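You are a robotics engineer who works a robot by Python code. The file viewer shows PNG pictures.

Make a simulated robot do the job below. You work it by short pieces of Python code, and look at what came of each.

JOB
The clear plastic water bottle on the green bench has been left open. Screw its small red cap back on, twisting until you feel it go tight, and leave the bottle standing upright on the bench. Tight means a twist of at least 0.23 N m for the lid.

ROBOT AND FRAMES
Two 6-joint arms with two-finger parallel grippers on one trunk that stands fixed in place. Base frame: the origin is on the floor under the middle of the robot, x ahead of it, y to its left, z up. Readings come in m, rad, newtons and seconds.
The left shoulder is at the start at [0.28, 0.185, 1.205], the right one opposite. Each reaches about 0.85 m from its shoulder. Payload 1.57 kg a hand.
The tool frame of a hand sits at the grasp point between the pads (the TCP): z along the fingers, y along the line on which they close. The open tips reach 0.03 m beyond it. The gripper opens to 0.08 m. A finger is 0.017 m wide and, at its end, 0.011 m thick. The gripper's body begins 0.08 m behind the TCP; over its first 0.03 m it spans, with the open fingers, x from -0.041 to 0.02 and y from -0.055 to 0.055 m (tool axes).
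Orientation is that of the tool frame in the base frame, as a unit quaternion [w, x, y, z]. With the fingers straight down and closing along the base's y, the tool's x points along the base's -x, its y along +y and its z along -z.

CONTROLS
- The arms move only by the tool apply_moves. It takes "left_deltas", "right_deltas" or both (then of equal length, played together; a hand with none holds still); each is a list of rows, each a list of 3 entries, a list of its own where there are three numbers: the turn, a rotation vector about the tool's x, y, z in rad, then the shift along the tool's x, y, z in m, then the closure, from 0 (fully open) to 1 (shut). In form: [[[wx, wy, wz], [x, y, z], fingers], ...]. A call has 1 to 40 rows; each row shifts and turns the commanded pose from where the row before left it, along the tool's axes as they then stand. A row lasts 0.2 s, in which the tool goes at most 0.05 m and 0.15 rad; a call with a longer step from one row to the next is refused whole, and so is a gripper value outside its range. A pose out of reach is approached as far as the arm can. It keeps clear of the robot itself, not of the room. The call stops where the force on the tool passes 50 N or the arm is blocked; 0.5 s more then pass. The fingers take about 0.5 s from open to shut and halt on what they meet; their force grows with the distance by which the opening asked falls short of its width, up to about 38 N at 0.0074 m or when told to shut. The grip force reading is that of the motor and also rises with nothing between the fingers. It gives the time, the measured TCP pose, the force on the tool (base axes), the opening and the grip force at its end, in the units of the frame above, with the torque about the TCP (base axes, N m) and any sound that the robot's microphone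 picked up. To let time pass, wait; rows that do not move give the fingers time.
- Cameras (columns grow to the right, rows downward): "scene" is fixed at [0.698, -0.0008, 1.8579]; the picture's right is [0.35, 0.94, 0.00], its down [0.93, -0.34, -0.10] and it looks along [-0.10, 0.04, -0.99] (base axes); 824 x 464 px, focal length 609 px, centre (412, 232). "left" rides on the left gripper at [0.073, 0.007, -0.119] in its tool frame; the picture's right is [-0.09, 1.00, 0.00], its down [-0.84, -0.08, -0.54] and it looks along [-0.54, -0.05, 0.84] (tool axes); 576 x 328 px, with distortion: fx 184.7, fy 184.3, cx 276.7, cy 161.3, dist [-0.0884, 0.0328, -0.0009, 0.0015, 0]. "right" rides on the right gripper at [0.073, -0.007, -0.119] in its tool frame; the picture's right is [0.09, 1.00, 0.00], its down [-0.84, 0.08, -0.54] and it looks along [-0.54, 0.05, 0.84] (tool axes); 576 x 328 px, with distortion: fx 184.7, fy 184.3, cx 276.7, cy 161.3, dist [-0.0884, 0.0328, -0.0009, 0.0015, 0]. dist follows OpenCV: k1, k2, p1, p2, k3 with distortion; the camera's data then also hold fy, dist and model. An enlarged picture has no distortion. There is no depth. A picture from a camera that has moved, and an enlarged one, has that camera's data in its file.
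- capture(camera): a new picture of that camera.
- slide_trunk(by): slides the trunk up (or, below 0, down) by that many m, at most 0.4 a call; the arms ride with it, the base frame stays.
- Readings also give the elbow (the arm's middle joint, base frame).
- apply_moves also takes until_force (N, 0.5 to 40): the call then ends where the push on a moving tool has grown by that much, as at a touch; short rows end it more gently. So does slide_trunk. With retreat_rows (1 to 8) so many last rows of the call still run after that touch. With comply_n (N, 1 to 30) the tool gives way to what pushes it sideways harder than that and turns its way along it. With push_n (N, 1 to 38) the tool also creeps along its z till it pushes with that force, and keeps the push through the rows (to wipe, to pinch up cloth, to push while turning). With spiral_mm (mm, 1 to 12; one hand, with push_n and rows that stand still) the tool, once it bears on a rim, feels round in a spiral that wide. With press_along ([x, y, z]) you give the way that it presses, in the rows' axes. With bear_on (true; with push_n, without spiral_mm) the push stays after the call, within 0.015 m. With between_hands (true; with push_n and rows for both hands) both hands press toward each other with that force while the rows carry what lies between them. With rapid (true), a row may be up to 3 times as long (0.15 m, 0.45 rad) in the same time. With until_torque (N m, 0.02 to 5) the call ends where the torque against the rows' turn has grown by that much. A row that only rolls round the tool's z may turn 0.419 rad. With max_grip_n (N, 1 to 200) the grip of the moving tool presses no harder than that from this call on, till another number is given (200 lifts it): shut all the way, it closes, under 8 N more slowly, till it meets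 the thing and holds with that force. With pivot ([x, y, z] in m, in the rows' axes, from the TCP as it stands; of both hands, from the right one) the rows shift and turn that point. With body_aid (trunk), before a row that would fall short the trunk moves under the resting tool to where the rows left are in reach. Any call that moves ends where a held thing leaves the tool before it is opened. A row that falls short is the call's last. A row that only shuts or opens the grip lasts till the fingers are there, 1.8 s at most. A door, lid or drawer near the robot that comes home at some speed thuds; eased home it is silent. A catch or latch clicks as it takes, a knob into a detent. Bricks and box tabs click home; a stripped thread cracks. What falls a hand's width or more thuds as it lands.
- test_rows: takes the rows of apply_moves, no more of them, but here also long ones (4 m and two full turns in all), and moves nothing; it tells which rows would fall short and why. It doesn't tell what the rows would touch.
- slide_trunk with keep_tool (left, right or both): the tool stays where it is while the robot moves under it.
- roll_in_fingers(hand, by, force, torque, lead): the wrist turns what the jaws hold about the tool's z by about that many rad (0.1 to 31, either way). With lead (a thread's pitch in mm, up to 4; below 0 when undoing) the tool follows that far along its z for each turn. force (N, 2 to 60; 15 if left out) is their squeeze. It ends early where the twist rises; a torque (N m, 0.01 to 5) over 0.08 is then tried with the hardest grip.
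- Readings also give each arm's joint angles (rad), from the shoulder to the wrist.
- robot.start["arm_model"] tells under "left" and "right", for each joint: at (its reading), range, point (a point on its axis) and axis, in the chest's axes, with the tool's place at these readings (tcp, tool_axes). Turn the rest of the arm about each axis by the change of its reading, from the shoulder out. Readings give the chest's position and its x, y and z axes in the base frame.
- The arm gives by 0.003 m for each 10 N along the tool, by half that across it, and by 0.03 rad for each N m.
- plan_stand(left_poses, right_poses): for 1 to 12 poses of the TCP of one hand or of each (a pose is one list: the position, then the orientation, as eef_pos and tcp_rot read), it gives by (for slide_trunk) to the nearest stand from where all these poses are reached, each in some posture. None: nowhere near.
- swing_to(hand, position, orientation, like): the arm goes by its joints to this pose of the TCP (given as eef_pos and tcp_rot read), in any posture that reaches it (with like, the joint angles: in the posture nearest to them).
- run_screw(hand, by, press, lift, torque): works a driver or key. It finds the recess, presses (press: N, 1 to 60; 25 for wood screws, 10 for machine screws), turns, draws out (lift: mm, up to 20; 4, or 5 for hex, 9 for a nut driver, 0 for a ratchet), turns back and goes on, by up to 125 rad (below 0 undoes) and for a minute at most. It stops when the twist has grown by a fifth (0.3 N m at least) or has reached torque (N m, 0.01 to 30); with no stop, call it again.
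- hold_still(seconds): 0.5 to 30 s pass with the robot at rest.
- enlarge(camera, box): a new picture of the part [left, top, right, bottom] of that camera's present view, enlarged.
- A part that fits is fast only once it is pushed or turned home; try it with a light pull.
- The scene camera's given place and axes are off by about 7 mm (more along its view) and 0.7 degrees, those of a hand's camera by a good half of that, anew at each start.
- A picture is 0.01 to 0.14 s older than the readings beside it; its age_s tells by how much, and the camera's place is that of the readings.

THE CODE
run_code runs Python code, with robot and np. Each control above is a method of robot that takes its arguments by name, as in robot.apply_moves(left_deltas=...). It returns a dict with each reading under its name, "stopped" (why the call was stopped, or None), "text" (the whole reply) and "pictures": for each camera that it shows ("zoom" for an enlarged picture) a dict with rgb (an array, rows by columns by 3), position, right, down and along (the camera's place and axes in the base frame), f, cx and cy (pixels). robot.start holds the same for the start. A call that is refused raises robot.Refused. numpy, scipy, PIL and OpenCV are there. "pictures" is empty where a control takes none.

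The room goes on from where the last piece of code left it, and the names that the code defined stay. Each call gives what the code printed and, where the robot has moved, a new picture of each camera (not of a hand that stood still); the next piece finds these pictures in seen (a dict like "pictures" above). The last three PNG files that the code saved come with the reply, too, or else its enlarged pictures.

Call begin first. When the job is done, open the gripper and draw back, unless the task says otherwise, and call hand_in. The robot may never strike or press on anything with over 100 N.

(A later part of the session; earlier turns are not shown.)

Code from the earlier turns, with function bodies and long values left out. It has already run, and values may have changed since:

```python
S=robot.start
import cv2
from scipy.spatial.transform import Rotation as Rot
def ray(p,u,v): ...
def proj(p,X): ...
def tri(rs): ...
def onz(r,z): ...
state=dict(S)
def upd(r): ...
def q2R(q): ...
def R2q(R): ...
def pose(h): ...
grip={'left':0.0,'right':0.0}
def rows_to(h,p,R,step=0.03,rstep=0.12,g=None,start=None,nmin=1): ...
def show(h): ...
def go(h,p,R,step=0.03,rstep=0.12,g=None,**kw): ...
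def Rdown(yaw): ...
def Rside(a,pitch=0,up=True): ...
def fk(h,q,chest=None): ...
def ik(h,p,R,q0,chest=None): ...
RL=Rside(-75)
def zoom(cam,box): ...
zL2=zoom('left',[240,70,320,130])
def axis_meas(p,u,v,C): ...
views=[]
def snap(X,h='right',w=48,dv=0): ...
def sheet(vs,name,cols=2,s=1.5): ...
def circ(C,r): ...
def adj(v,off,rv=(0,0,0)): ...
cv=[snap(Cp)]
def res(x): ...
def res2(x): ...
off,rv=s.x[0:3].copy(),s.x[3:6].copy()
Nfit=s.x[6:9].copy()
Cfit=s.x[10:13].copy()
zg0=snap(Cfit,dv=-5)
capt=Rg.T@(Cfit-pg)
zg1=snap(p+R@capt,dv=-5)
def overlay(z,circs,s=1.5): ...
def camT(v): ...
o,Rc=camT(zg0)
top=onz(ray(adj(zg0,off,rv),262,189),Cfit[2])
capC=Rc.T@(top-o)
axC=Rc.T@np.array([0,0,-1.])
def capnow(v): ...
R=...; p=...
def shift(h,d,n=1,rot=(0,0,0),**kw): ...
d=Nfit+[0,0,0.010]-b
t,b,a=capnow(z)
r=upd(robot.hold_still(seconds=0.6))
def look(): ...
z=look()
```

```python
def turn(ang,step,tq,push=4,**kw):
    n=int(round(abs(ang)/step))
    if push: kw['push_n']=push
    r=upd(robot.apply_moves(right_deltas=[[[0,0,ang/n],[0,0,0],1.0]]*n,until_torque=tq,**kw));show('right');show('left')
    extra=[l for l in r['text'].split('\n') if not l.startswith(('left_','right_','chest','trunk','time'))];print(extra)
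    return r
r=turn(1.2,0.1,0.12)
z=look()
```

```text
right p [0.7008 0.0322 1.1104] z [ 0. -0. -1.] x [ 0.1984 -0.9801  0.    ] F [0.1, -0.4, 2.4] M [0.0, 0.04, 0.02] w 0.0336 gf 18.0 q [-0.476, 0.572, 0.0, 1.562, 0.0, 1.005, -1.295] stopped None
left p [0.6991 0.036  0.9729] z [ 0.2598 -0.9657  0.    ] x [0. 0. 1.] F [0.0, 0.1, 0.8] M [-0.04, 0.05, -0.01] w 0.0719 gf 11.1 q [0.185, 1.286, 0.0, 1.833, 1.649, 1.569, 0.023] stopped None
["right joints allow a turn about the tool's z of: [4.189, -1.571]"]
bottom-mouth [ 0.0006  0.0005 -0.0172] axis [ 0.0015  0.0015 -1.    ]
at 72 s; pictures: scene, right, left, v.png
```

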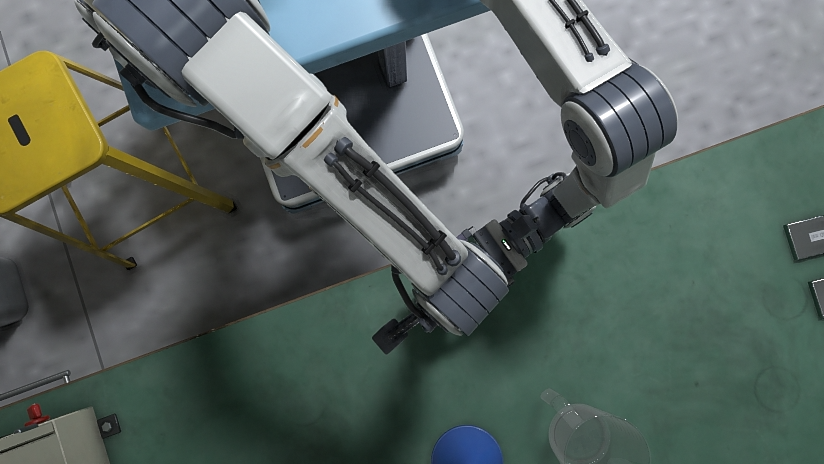

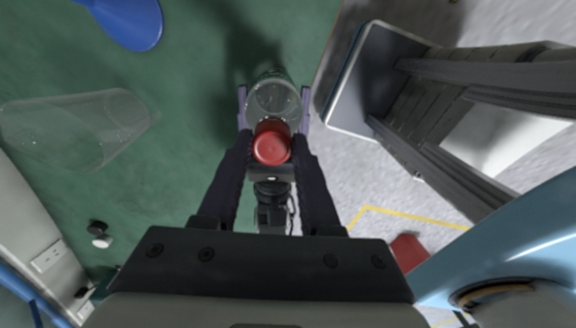

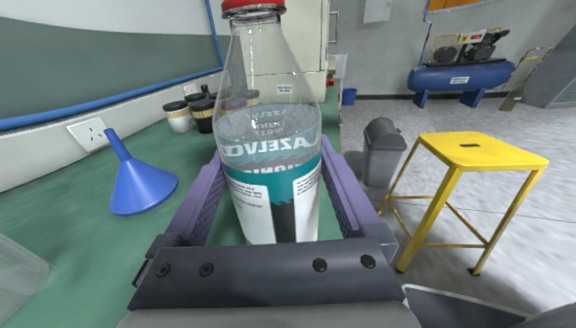

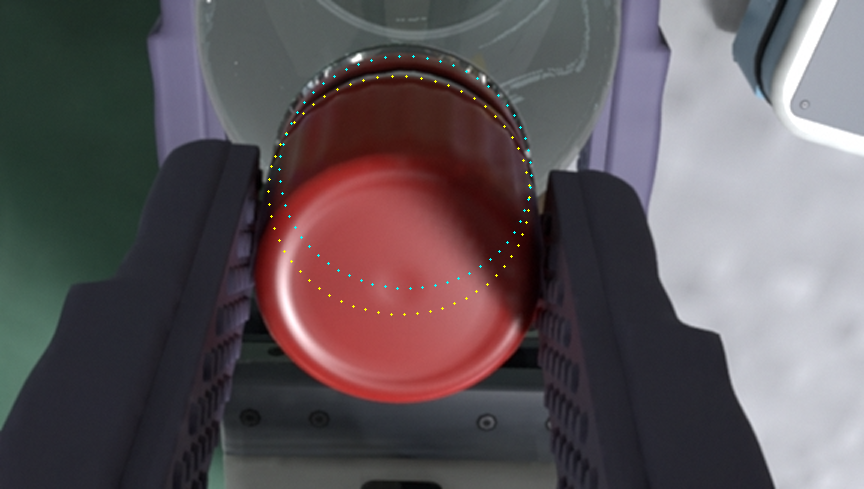

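```python
r=turn(1.6,0.1,0.12)
z=look()
```

```text
right p [0.7005 0.0331 1.1086] z [ 0.004   0.0003 -1.    ] x [-0.9852 -0.1714 -0.004 ] F [-0.8, 0.1, 2.4] M [0.04, 0.03, 0.04] w 0.0336 gf 18.3 q [-0.478, 0.572, 0.0, 1.566, -0.002, 1.002, 0.305] stopped None
left p [0.6991 0.036  0.9729] z [ 0.2568 -0.9665 -0.0011] x [ 0.0011 -0.0009  1.    ] F [0.3, 1.3, 0.2] M [-0.03, 0.06, 0.01] w 0.0718 gf 10.6 q [0.185, 1.286, 0.0, 1.833, 1.649, 1.569, 0.023] stopped None
["right joints allow a turn about the tool's z of: [2.618, -3.316]"]
bottom-mouth [-0.0005  0.0002 -0.0191] axis [ 0.001  -0.0008 -1.    ]
at 76 s; pictures: scene, right, left, v.png
```

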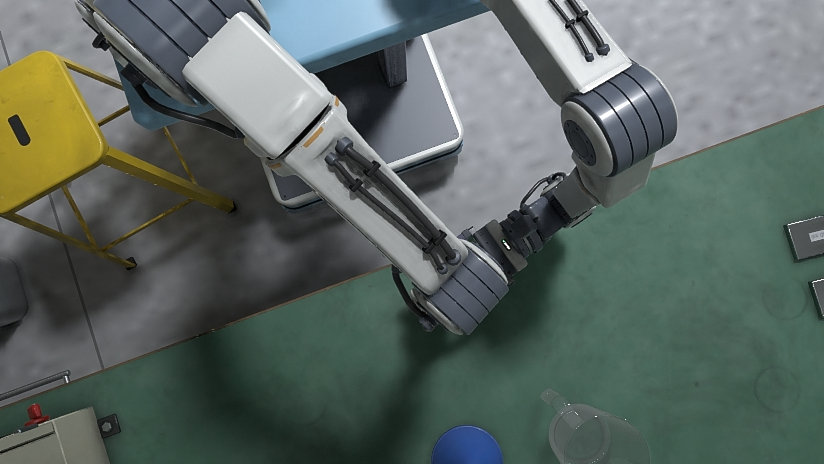

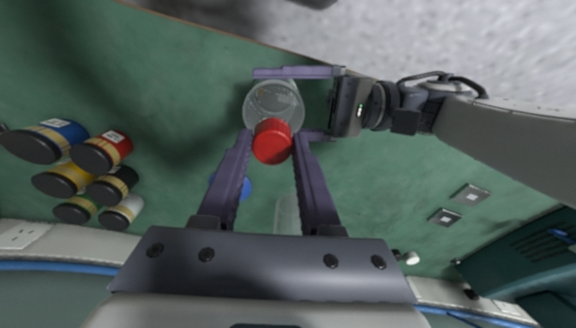

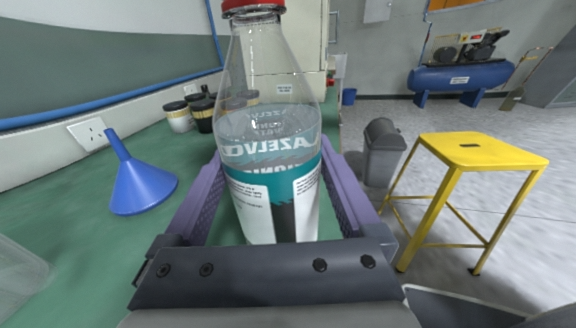

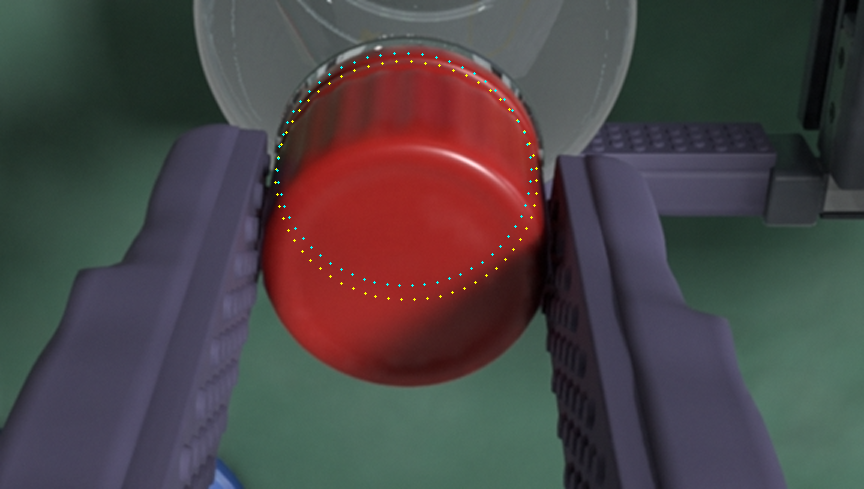

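```python
r=turn(2.4,0.06,0.12)
z=look()
```

```text
right p [0.7008 0.0328 1.1093] z [ 0.0043 -0.0011 -1.    ] x [-0.1594  0.9872 -0.0017] F [1.3, 0.9, 0.9] M [-0.03, 0.04, -0.23] w 0.0336 gf 18.1 q [-0.478, 0.576, 0.0, 1.566, -0.002, 1.0, 1.89] stopped stopped in row 28 (right hand): the torque grew by the amount asked; the commanded pose is now the measured one
left p [0.699  0.036  0.9729] z [ 0.2618 -0.9651  0.002 ] x [-0.0003  0.002   1.    ] F [-1.3, 0.3, 0.5] M [-0.02, 0.05, 0.12] w 0.0719 gf 11.3 q [0.185, 1.285, 0.0, 1.838, 1.653, 1.569, 0.019] stopped stopped in row 28 (right hand): the torque grew by the amount asked; the commanded pose is now the measured one
["right joints allow a turn about the tool's z of: [1.047, -4.887]", 'stopped in row 28 (right hand): the torque grew by the amount asked; the commanded pose is now the measured one']
bottom-mouth [ 0.0006  0.0002 -0.0204] axis [ 0.0007 -0.0021 -1.    ]
at 82 s; pictures: scene, right, left, v.png
```

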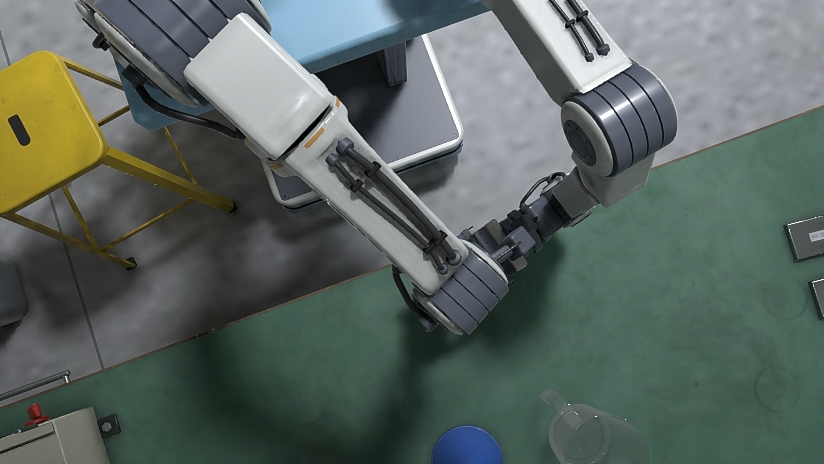

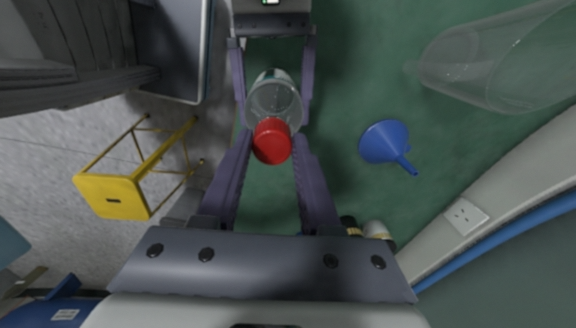

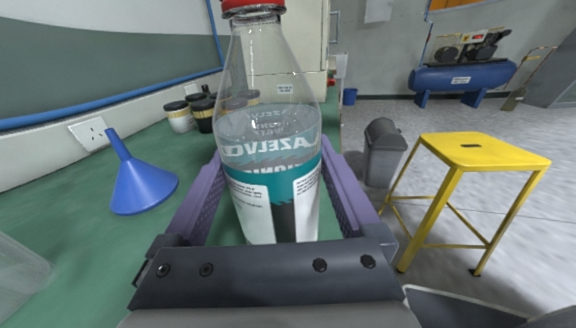

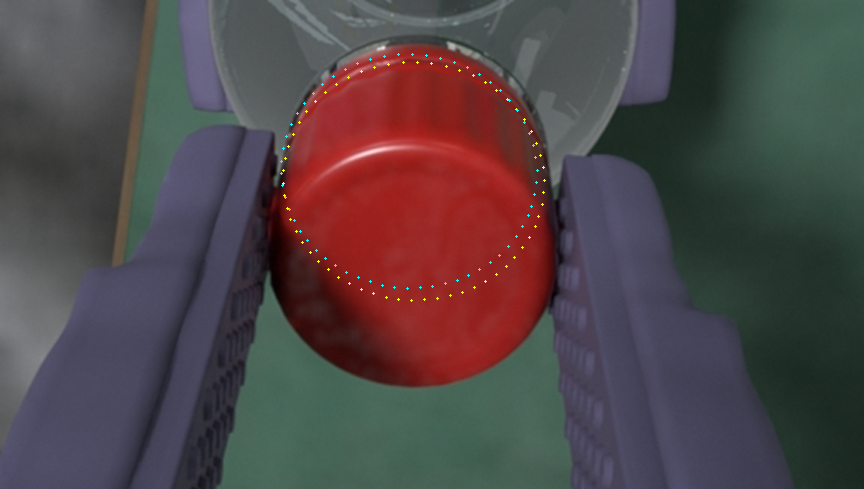

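```python
def tq(n=3):
    a=[];b=[]
    for i in range(n):
        r=upd(robot.hold_still(seconds=0.5));a.append(r['right_moment'][2]);b.append(r['left_moment'][2])
    return np.mean(a),np.mean(b)
print('start',tq(),state['right_joint angles'][6])
for i in range(14):
    r=upd(robot.apply_moves(right_deltas=[[[0,0,0.008],[0,0,0],1.0],[[0,0,0],[0,0,0],1.0]]))
    a,b=tq(2)
    print(i,'j7',state['right_joint angles'][6],'Mr %.3f Ml %.3f'%(a,b),'F',state['right_mean force'],r['stopped'],[l for l in r['text'].split('\n') if 'sound' in l.lower()])
    if a>0.31: break
z=look()
```

```text
start (np.float64(-0.19000000000000003), np.float64(0.15)) 1.887
0 j7 1.887 Mr -0.180 Ml 0.125 F [-0.02, 1.14, 0.43] None []
1 j7 1.895 Mr 0.045 Ml -0.035 F [0.29, 0.87, 0.64] None []
2 j7 1.899 Mr 0.170 Ml -0.115 F [0.62, 0.54, 0.67] None []
3 j7 1.911 Mr 0.160 Ml -0.170 F [0.12, 0.83, -0.1] None []
4 j7 1.923 Mr 0.200 Ml -0.190 F [-0.4, 0.01, 0.33] None []
5 j7 1.93 Mr 0.195 Ml -0.195 F [1.62, -0.56, 0.51] None []
6 j7 1.941 Mr 0.235 Ml -0.200 F [0.68, -0.7, 0.42] None []
7 j7 1.95 Mr 0.235 Ml -0.205 F [0.77, -0.53, 0.13] None []
8 j7 1.951 Mr 0.225 Ml -0.195 F [0.49, -0.65, 0.63] None []
9 j7 1.962 Mr 0.240 Ml -0.210 F [0.47, -0.69, 0.36] None []
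10 j7 1.97 Mr 0.230 Ml -0.240 F [-0.19, -1.1, 0.54] None []
11 j7 1.981 Mr 0.240 Ml -0.250 F [-0.43, -0.72, 0.64] None []
12 j7 1.983 Mr 0.200 Ml -0.210 F [-0.74, 0.0, 0.39] None []
13 j7 1.993 Mr 0.255 Ml -0.225 F [-0.29, -0.36, -2.91] None []
bottom-mouth [-0.0004 -0.0007 -0.0184] axis [-0.0007 -0.0037 -1.    ]
at 105 s; pictures: scene, right, left, v.png
```

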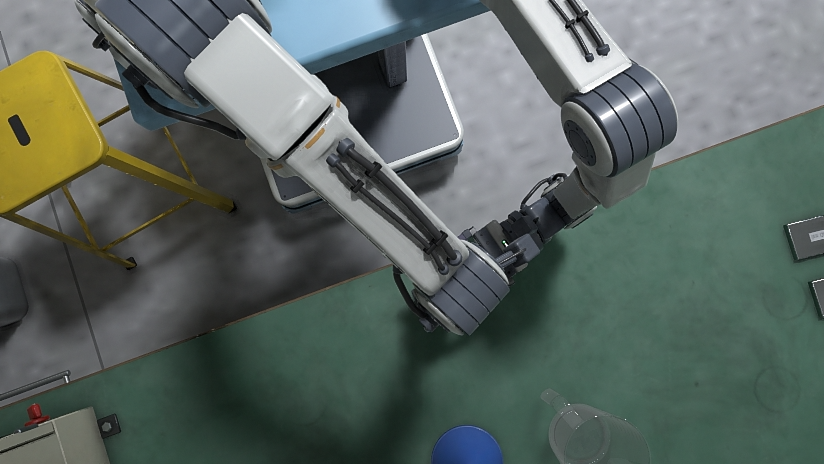

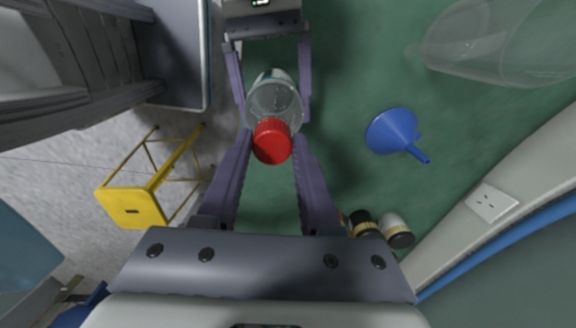

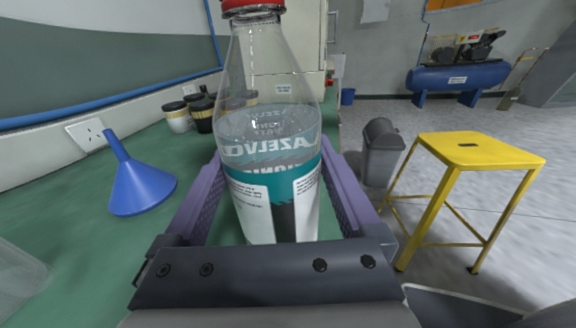

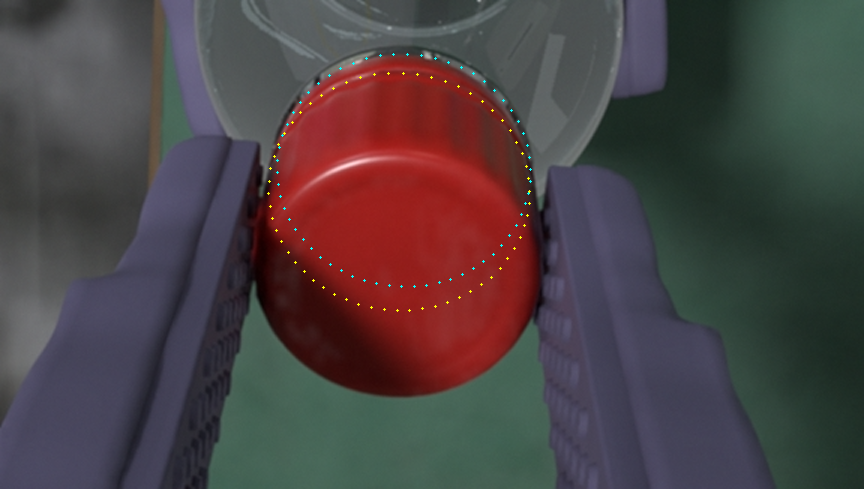

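```python
for i in range(10):
    dz=0.0006 if state['right_mean force'][2]<-1 else 0.0
    r=upd(robot.apply_moves(right_deltas=[[[0,0,0.01],[0,0,dz],1.0],[[0,0,0.01],[0,0,0],1.0],[[0,0,0],[0,0,0],1.0]]))
    snd=[l for l in r['text'].split('\n') if not l.startswith(('left','right','chest','trunk','time'))]
    a,b=tq(3)
    print(i,'j7',state['right_joint angles'][6],'Mr %.3f Ml %.3f'%(a,b),'F',state['right_mean force'],r['stopped'],snd)
    if (a-b)/2>0.32: break
z=look()
```

```text
0 j7 2.014 Mr 0.240 Ml -0.260 F [-0.83, -0.17, 0.72] None []
1 j7 2.035 Mr 0.270 Ml -0.267 F [-0.38, -0.19, 0.22] None []
2 j7 2.054 Mr 0.280 Ml -0.260 F [-0.66, -0.42, 0.69] None []
3 j7 2.075 Mr 0.287 Ml -0.317 F [-1.14, -0.33, 3.2] None []
4 j7 2.093 Mr 0.187 Ml -0.247 F [0.0, 1.98, 0.87] None []
5 j7 2.114 Mr 0.293 Ml -0.333 F [0.35, 0.39, 3.0] None []
6 j7 2.131 Mr 0.310 Ml -0.340 F [0.47, -0.09, 3.06] None []
bottom-mouth [-0.0012 -0.     -0.0188] axis [-0.0023 -0.0007 -1.    ]
at 120 s; pictures: scene, right, left, v.png
```

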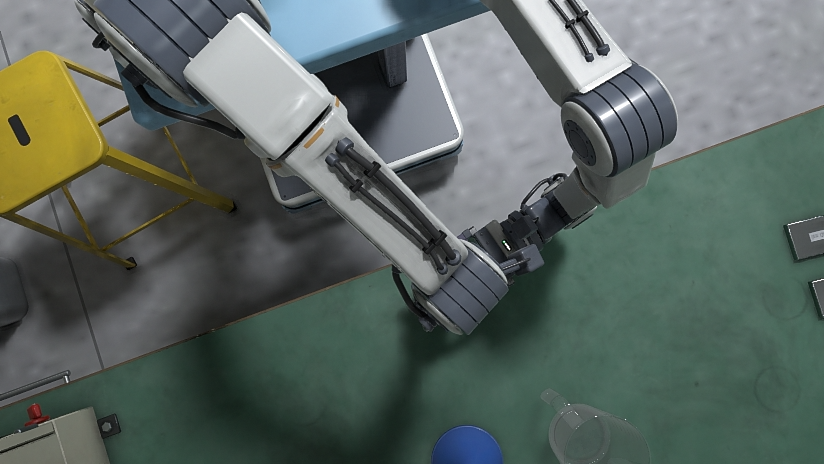

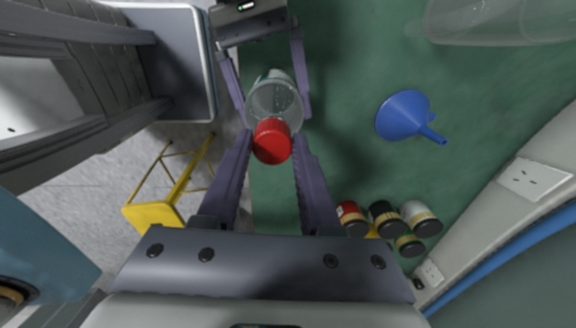

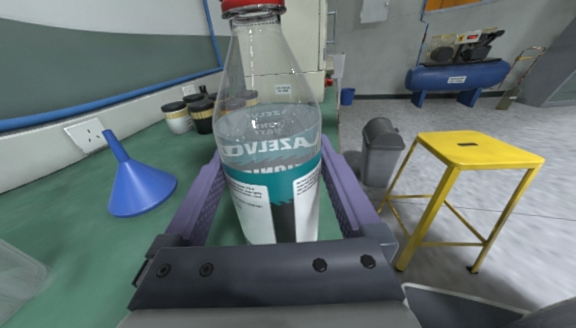

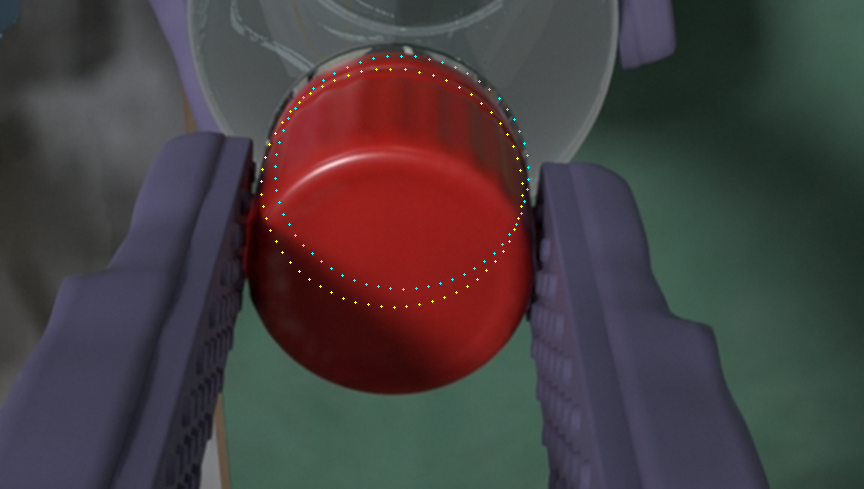

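```python
grip['right']=0.3
r=upd(robot.apply_moves(right_deltas=[[[0,0,0],[0,0,0],0.3]]*3));show('right');show('left')
r=shift('right',[0,0,0.06],n=6,until_force=4)
p,R=pose('right')
r=upd(robot.apply_moves(right_deltas=[[[0,0,-0.35],[0,0,0],0.3]]*5));show('right')
z=snap(Nfit,dv=-3,w=48);sheet([z],'v.png',cols=1,s=1.0)
```

```text
right p [0.6992 0.0318 1.1072] z [ 0.  0. -1.] x [0.0834 0.9965 0.    ] F [0.2, 0.5, -0.9] M [0.01, 0.0, -0.01] w 0.0559 gf 0.0 q [-0.478, 0.576, 0.0, 1.569, 0.0, 0.997, 2.131] stopped None
left p [0.6993 0.0359 0.9729] z [ 0.2577 -0.9662  0.    ] x [0. 0. 1.] F [0.3, -0.4, 0.5] M [0.0, 0.05, -0.04] w 0.0719 gf 10.9 q [0.185, 1.286, 0.0, 1.833, 1.649, 1.569, 0.023] stopped None
right p [0.6992 0.0316 1.1682] z [ 0.  0. -1.] x [0.0834 0.9965 0.    ] F [0.2, -1.0, 1.0] M [-0.02, 0.01, 0.02] w 0.0559 gf 0.1 q [-0.476, 0.504, 0.0, 1.471, 0.0, 1.166, 2.129] stopped None
right p [0.701  0.0323 1.1674] z [ 0.  0. -1.] x [-0.9954 -0.0959 -0.    ] F [0.3, 0.0, 1.7] M [0.0, 0.0, 0.0] w 0.0559 gf 0.0 q [-0.476, 0.51, 0.0, 1.464, 0.002, 1.168, 0.379] stopped None
at 126 s; pictures: scene, right, left, v.png
```

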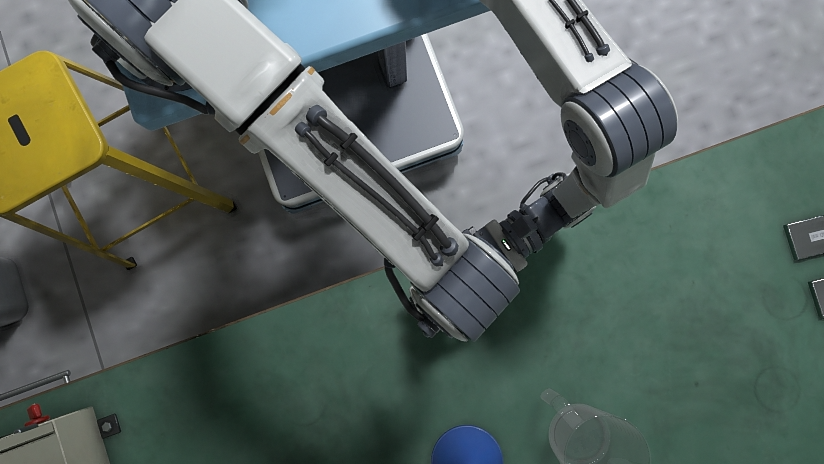

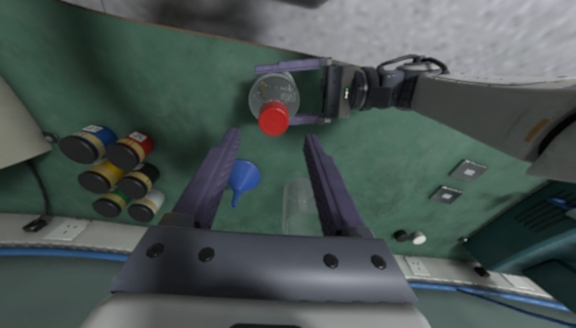

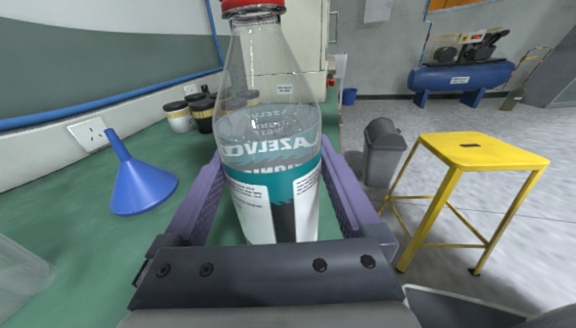

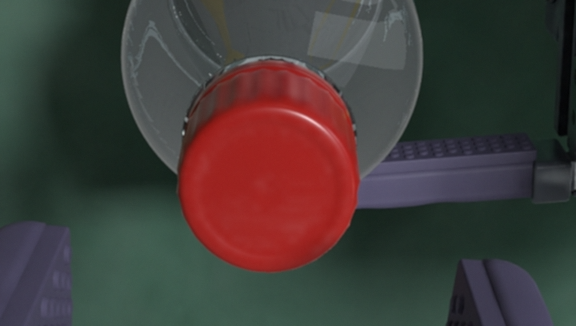

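```python
go('right',[0.70,0.032,1.22],Rdown(0),g=0.0)
go('right',[0.55,-0.24,1.24],Rdown(0))
grip['left']=0.0
r=upd(robot.apply_moves(left_deltas=[[[0,0,0],[0,0,0],0.0]]*4));show('left')
zs=zoom('scene',[390,245,510,335])
```

```text
right p [0.6992 0.0327 1.2212] z [-0.002  0.002 -1.   ] x [-1.    -0.002  0.002] F [0.4, 0.0, 0.5] M [0.02, -0.02, -0.01] w 0.0796 gf 0.1 q [-0.476, 0.469, 0.0, 1.347, 0.002, 1.323, 0.475] stopped None
right p [ 0.5466 -0.2423  1.239 ] z [-0.     0.002 -1.   ] x [-1.    -0.002 -0.   ] F [0.5, 0.9, 0.3] M [-0.01, 0.02, -0.01] w 0.0796 gf 0.2 q [0.213, -0.145, 0.0, 2.08, 0.003, 1.206, -0.215] stopped None
left p [0.6993 0.0359 0.9727] z [ 0.2607 -0.9654 -0.0011] x [ 0.0011 -0.0009  1.    ] F [-0.5, 0.2, -0.4] M [-0.01, 0.0, -0.03] w 0.0798 gf 0.1 q [0.185, 1.286, 0.0, 1.833, 1.649, 1.567, 0.023] stopped None
at 130 s; pictures: scene, right, left, 199_zoom.png
```

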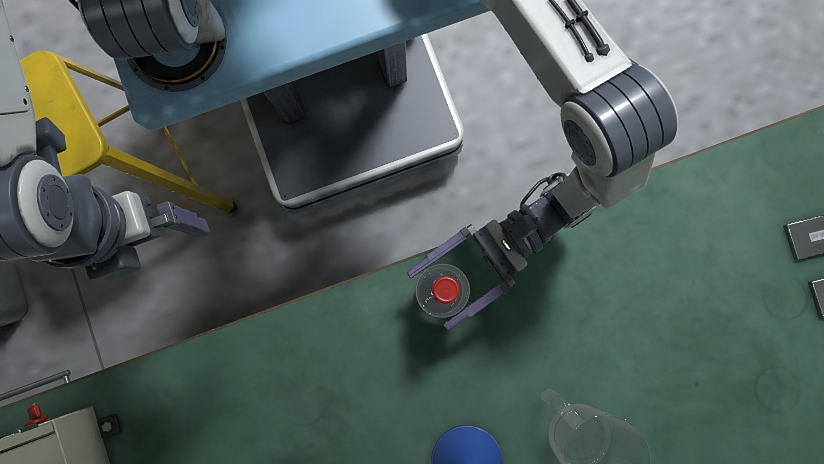

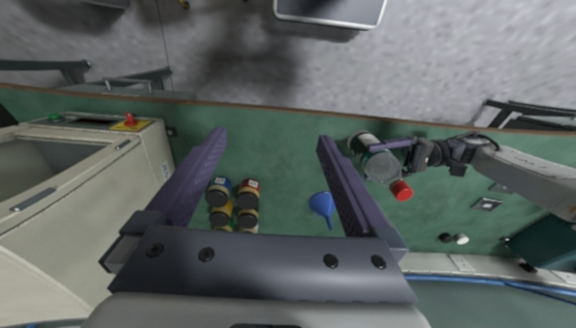

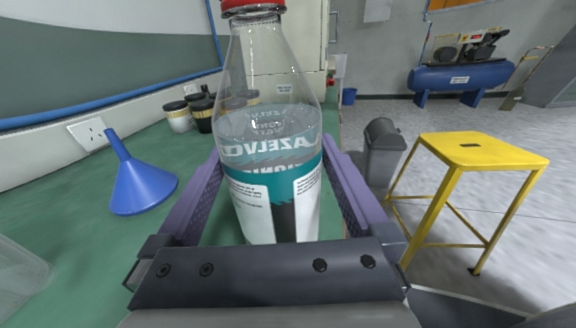

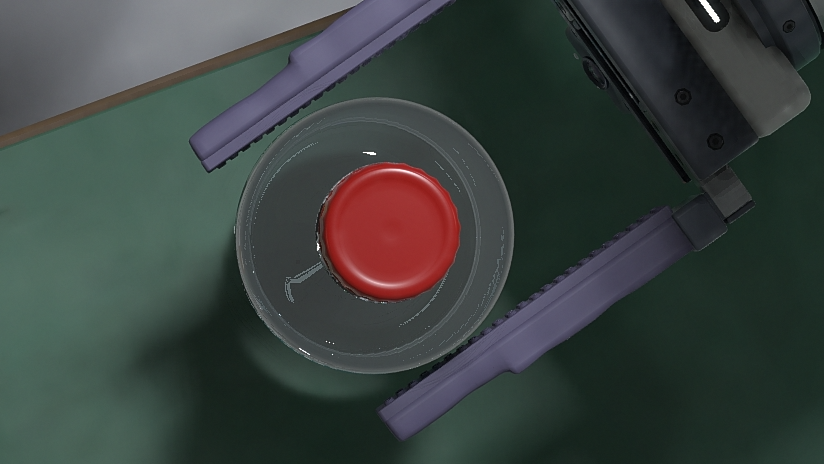

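```python
r=upd(robot.apply_moves(left_deltas=[[[0,0,0],[0,0,-0.005],0.0]]*12,until_force=3));show('left')
if not r['stopped']:
    go('left',np.array([0.7012,0.034,0.975])-0.11*RL[:,2],RL,step=0.015)
    go('left',np.array([0.7012,0.034,1.02])-0.11*RL[:,2],RL,step=0.015)
    zc=snap(np.array([0.7005,0.033,1.08]),h='left',w=48)
    sheet([zc],'v.png',cols=1,s=1.5)
```

```text
left p [0.6842 0.0931 0.9734] z [ 0.2618 -0.9651 -0.002 ] x [ 0.0003 -0.002   1.    ] F [-0.6, 0.3, 0.6] M [0.0, 0.01, 0.0] w 0.0798 gf 0.0 q [0.349, 1.286, 0.0, 1.834, 1.485, 1.571, 0.021] stopped None
left p [0.6729 0.1395 0.9735] z [ 0.2588 -0.9659 -0.0009] x [-0.0009 -0.0011  1.    ] F [-0.1, -0.2, 1.2] M [-0.01, 0.02, -0.03] w 0.0798 gf 0.1 q [0.476, 1.285, 0.0, 1.805, 1.358, 1.581, 0.049] stopped None
left p [0.6722 0.1396 1.0195] z [ 0.2618 -0.9651 -0.002 ] x [ 0.0003 -0.002   1.    ] F [0.3, -0.2, -0.5] M [0.0, 0.01, 0.0] w 0.0798 gf 0.0 q [0.475, 1.148, 0.0, 1.906, 1.36, 1.587, 0.086] stopped None
at 136 s; pictures: scene, left, v.png
```

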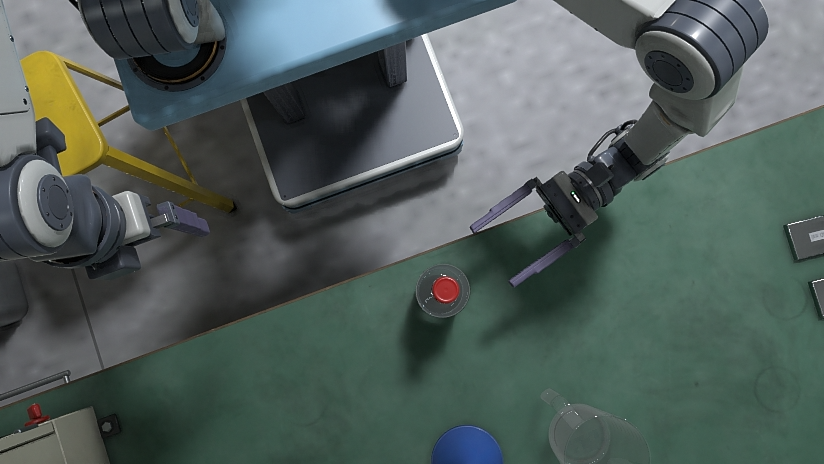

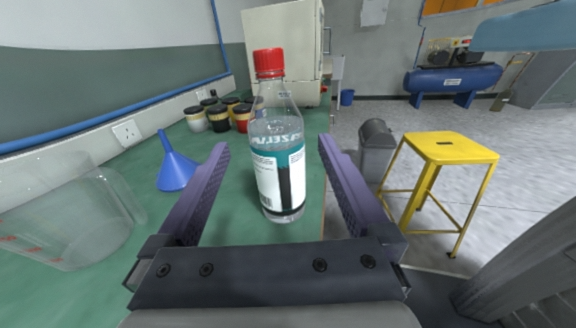

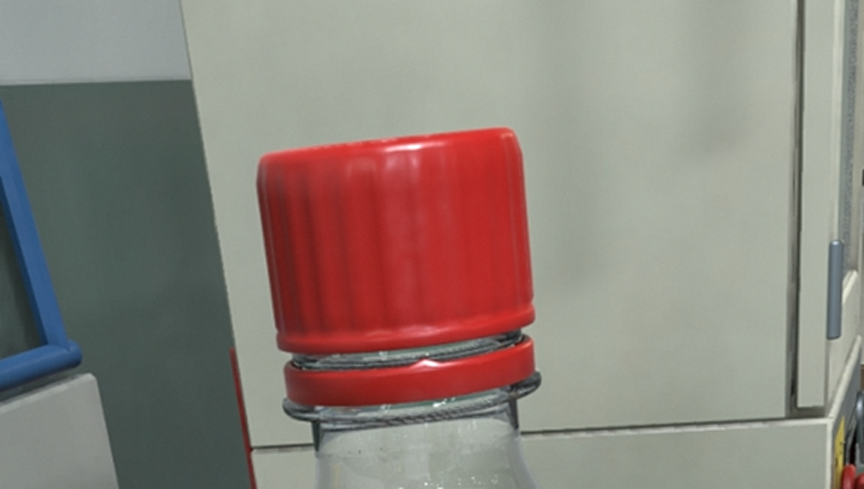

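```python
Cn=np.array([0.7005,0.033,0])
print('now top',[round(axis_meas(zc,u/1.5,v/1.5,Cn)[0],4) for u,v in [(262,156),(515,128)]],'ring mid',[round(axis_meas(zc,u/1.5,v/1.5,Cn)[0],4) for u,v in [(285,380),(535,354)]])
print('before mouth',[round(axis_meas(zL2,u,v,Cn)[0],4) for u,v in [(211,72),(311,62)]],'ring mid',[round(axis_meas(zL2,u,v,Cn)[0],4) for u,v in [(209,150),(328,140)]])
go('left',[0.63,0.25,1.13],RL)
upd(robot.hold_still(seconds=2))
e=robot.capture(camera='scene')['pictures']['scene']
sheet([S['pictures']['scene'],e],'v.png',cols=1,s=1.0)
```

```text
now top [np.float64(1.092), np.float64(1.092)] ring mid [np.float64(1.0667), np.float64(1.0665)]
before mouth [np.float64(1.087), np.float64(1.0869)] ring mid [np.float64(1.0663), np.float64(1.0656)]
left p [0.63   0.2529 1.1298] z [ 0.2519 -0.9677 -0.0042] x [ 0.0025 -0.0037  1.    ] F [0.4, 0.0, 0.4] M [0.01, -0.02, 0.03] w 0.0798 gf 0.0 q [0.771, 0.866, 0.0, 1.92, 1.082, 1.74, 0.314] stopped None
at 139 s; pictures: scene, left, v.png
```

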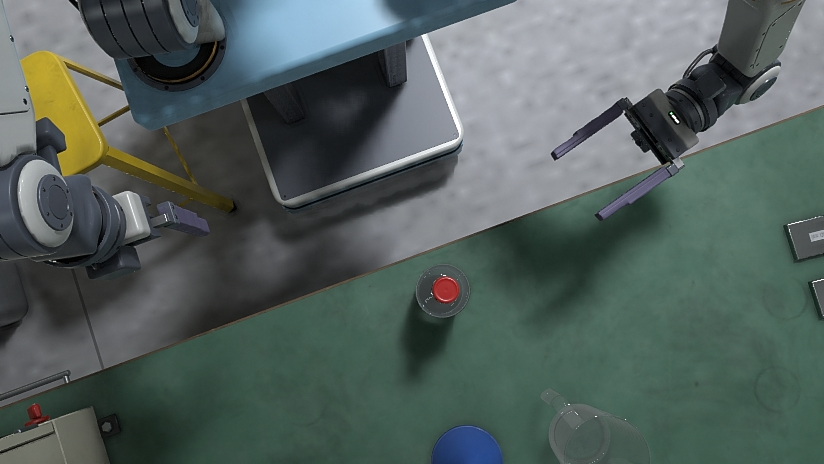

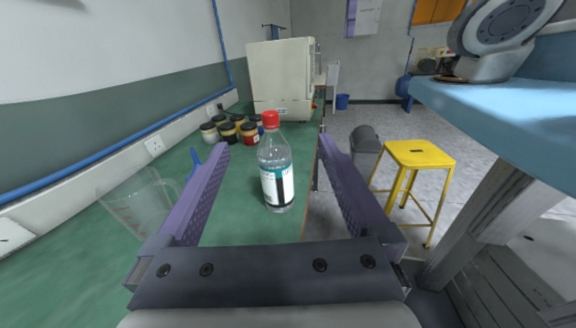

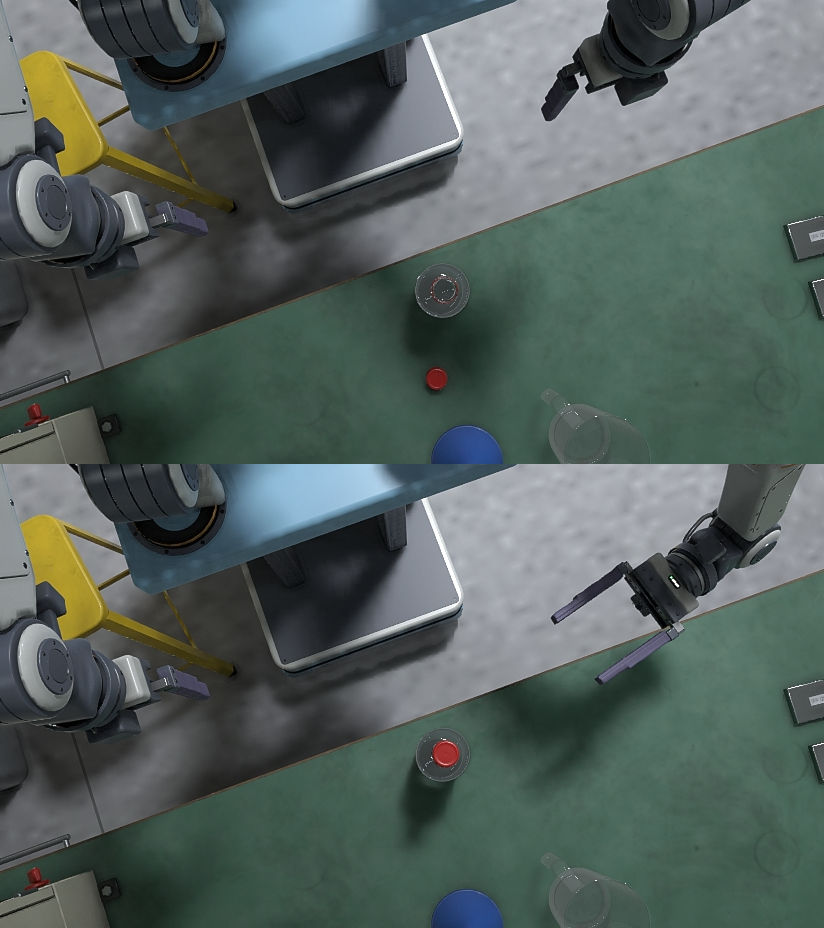

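Request:
hand_in()

```text
Handed in.
```

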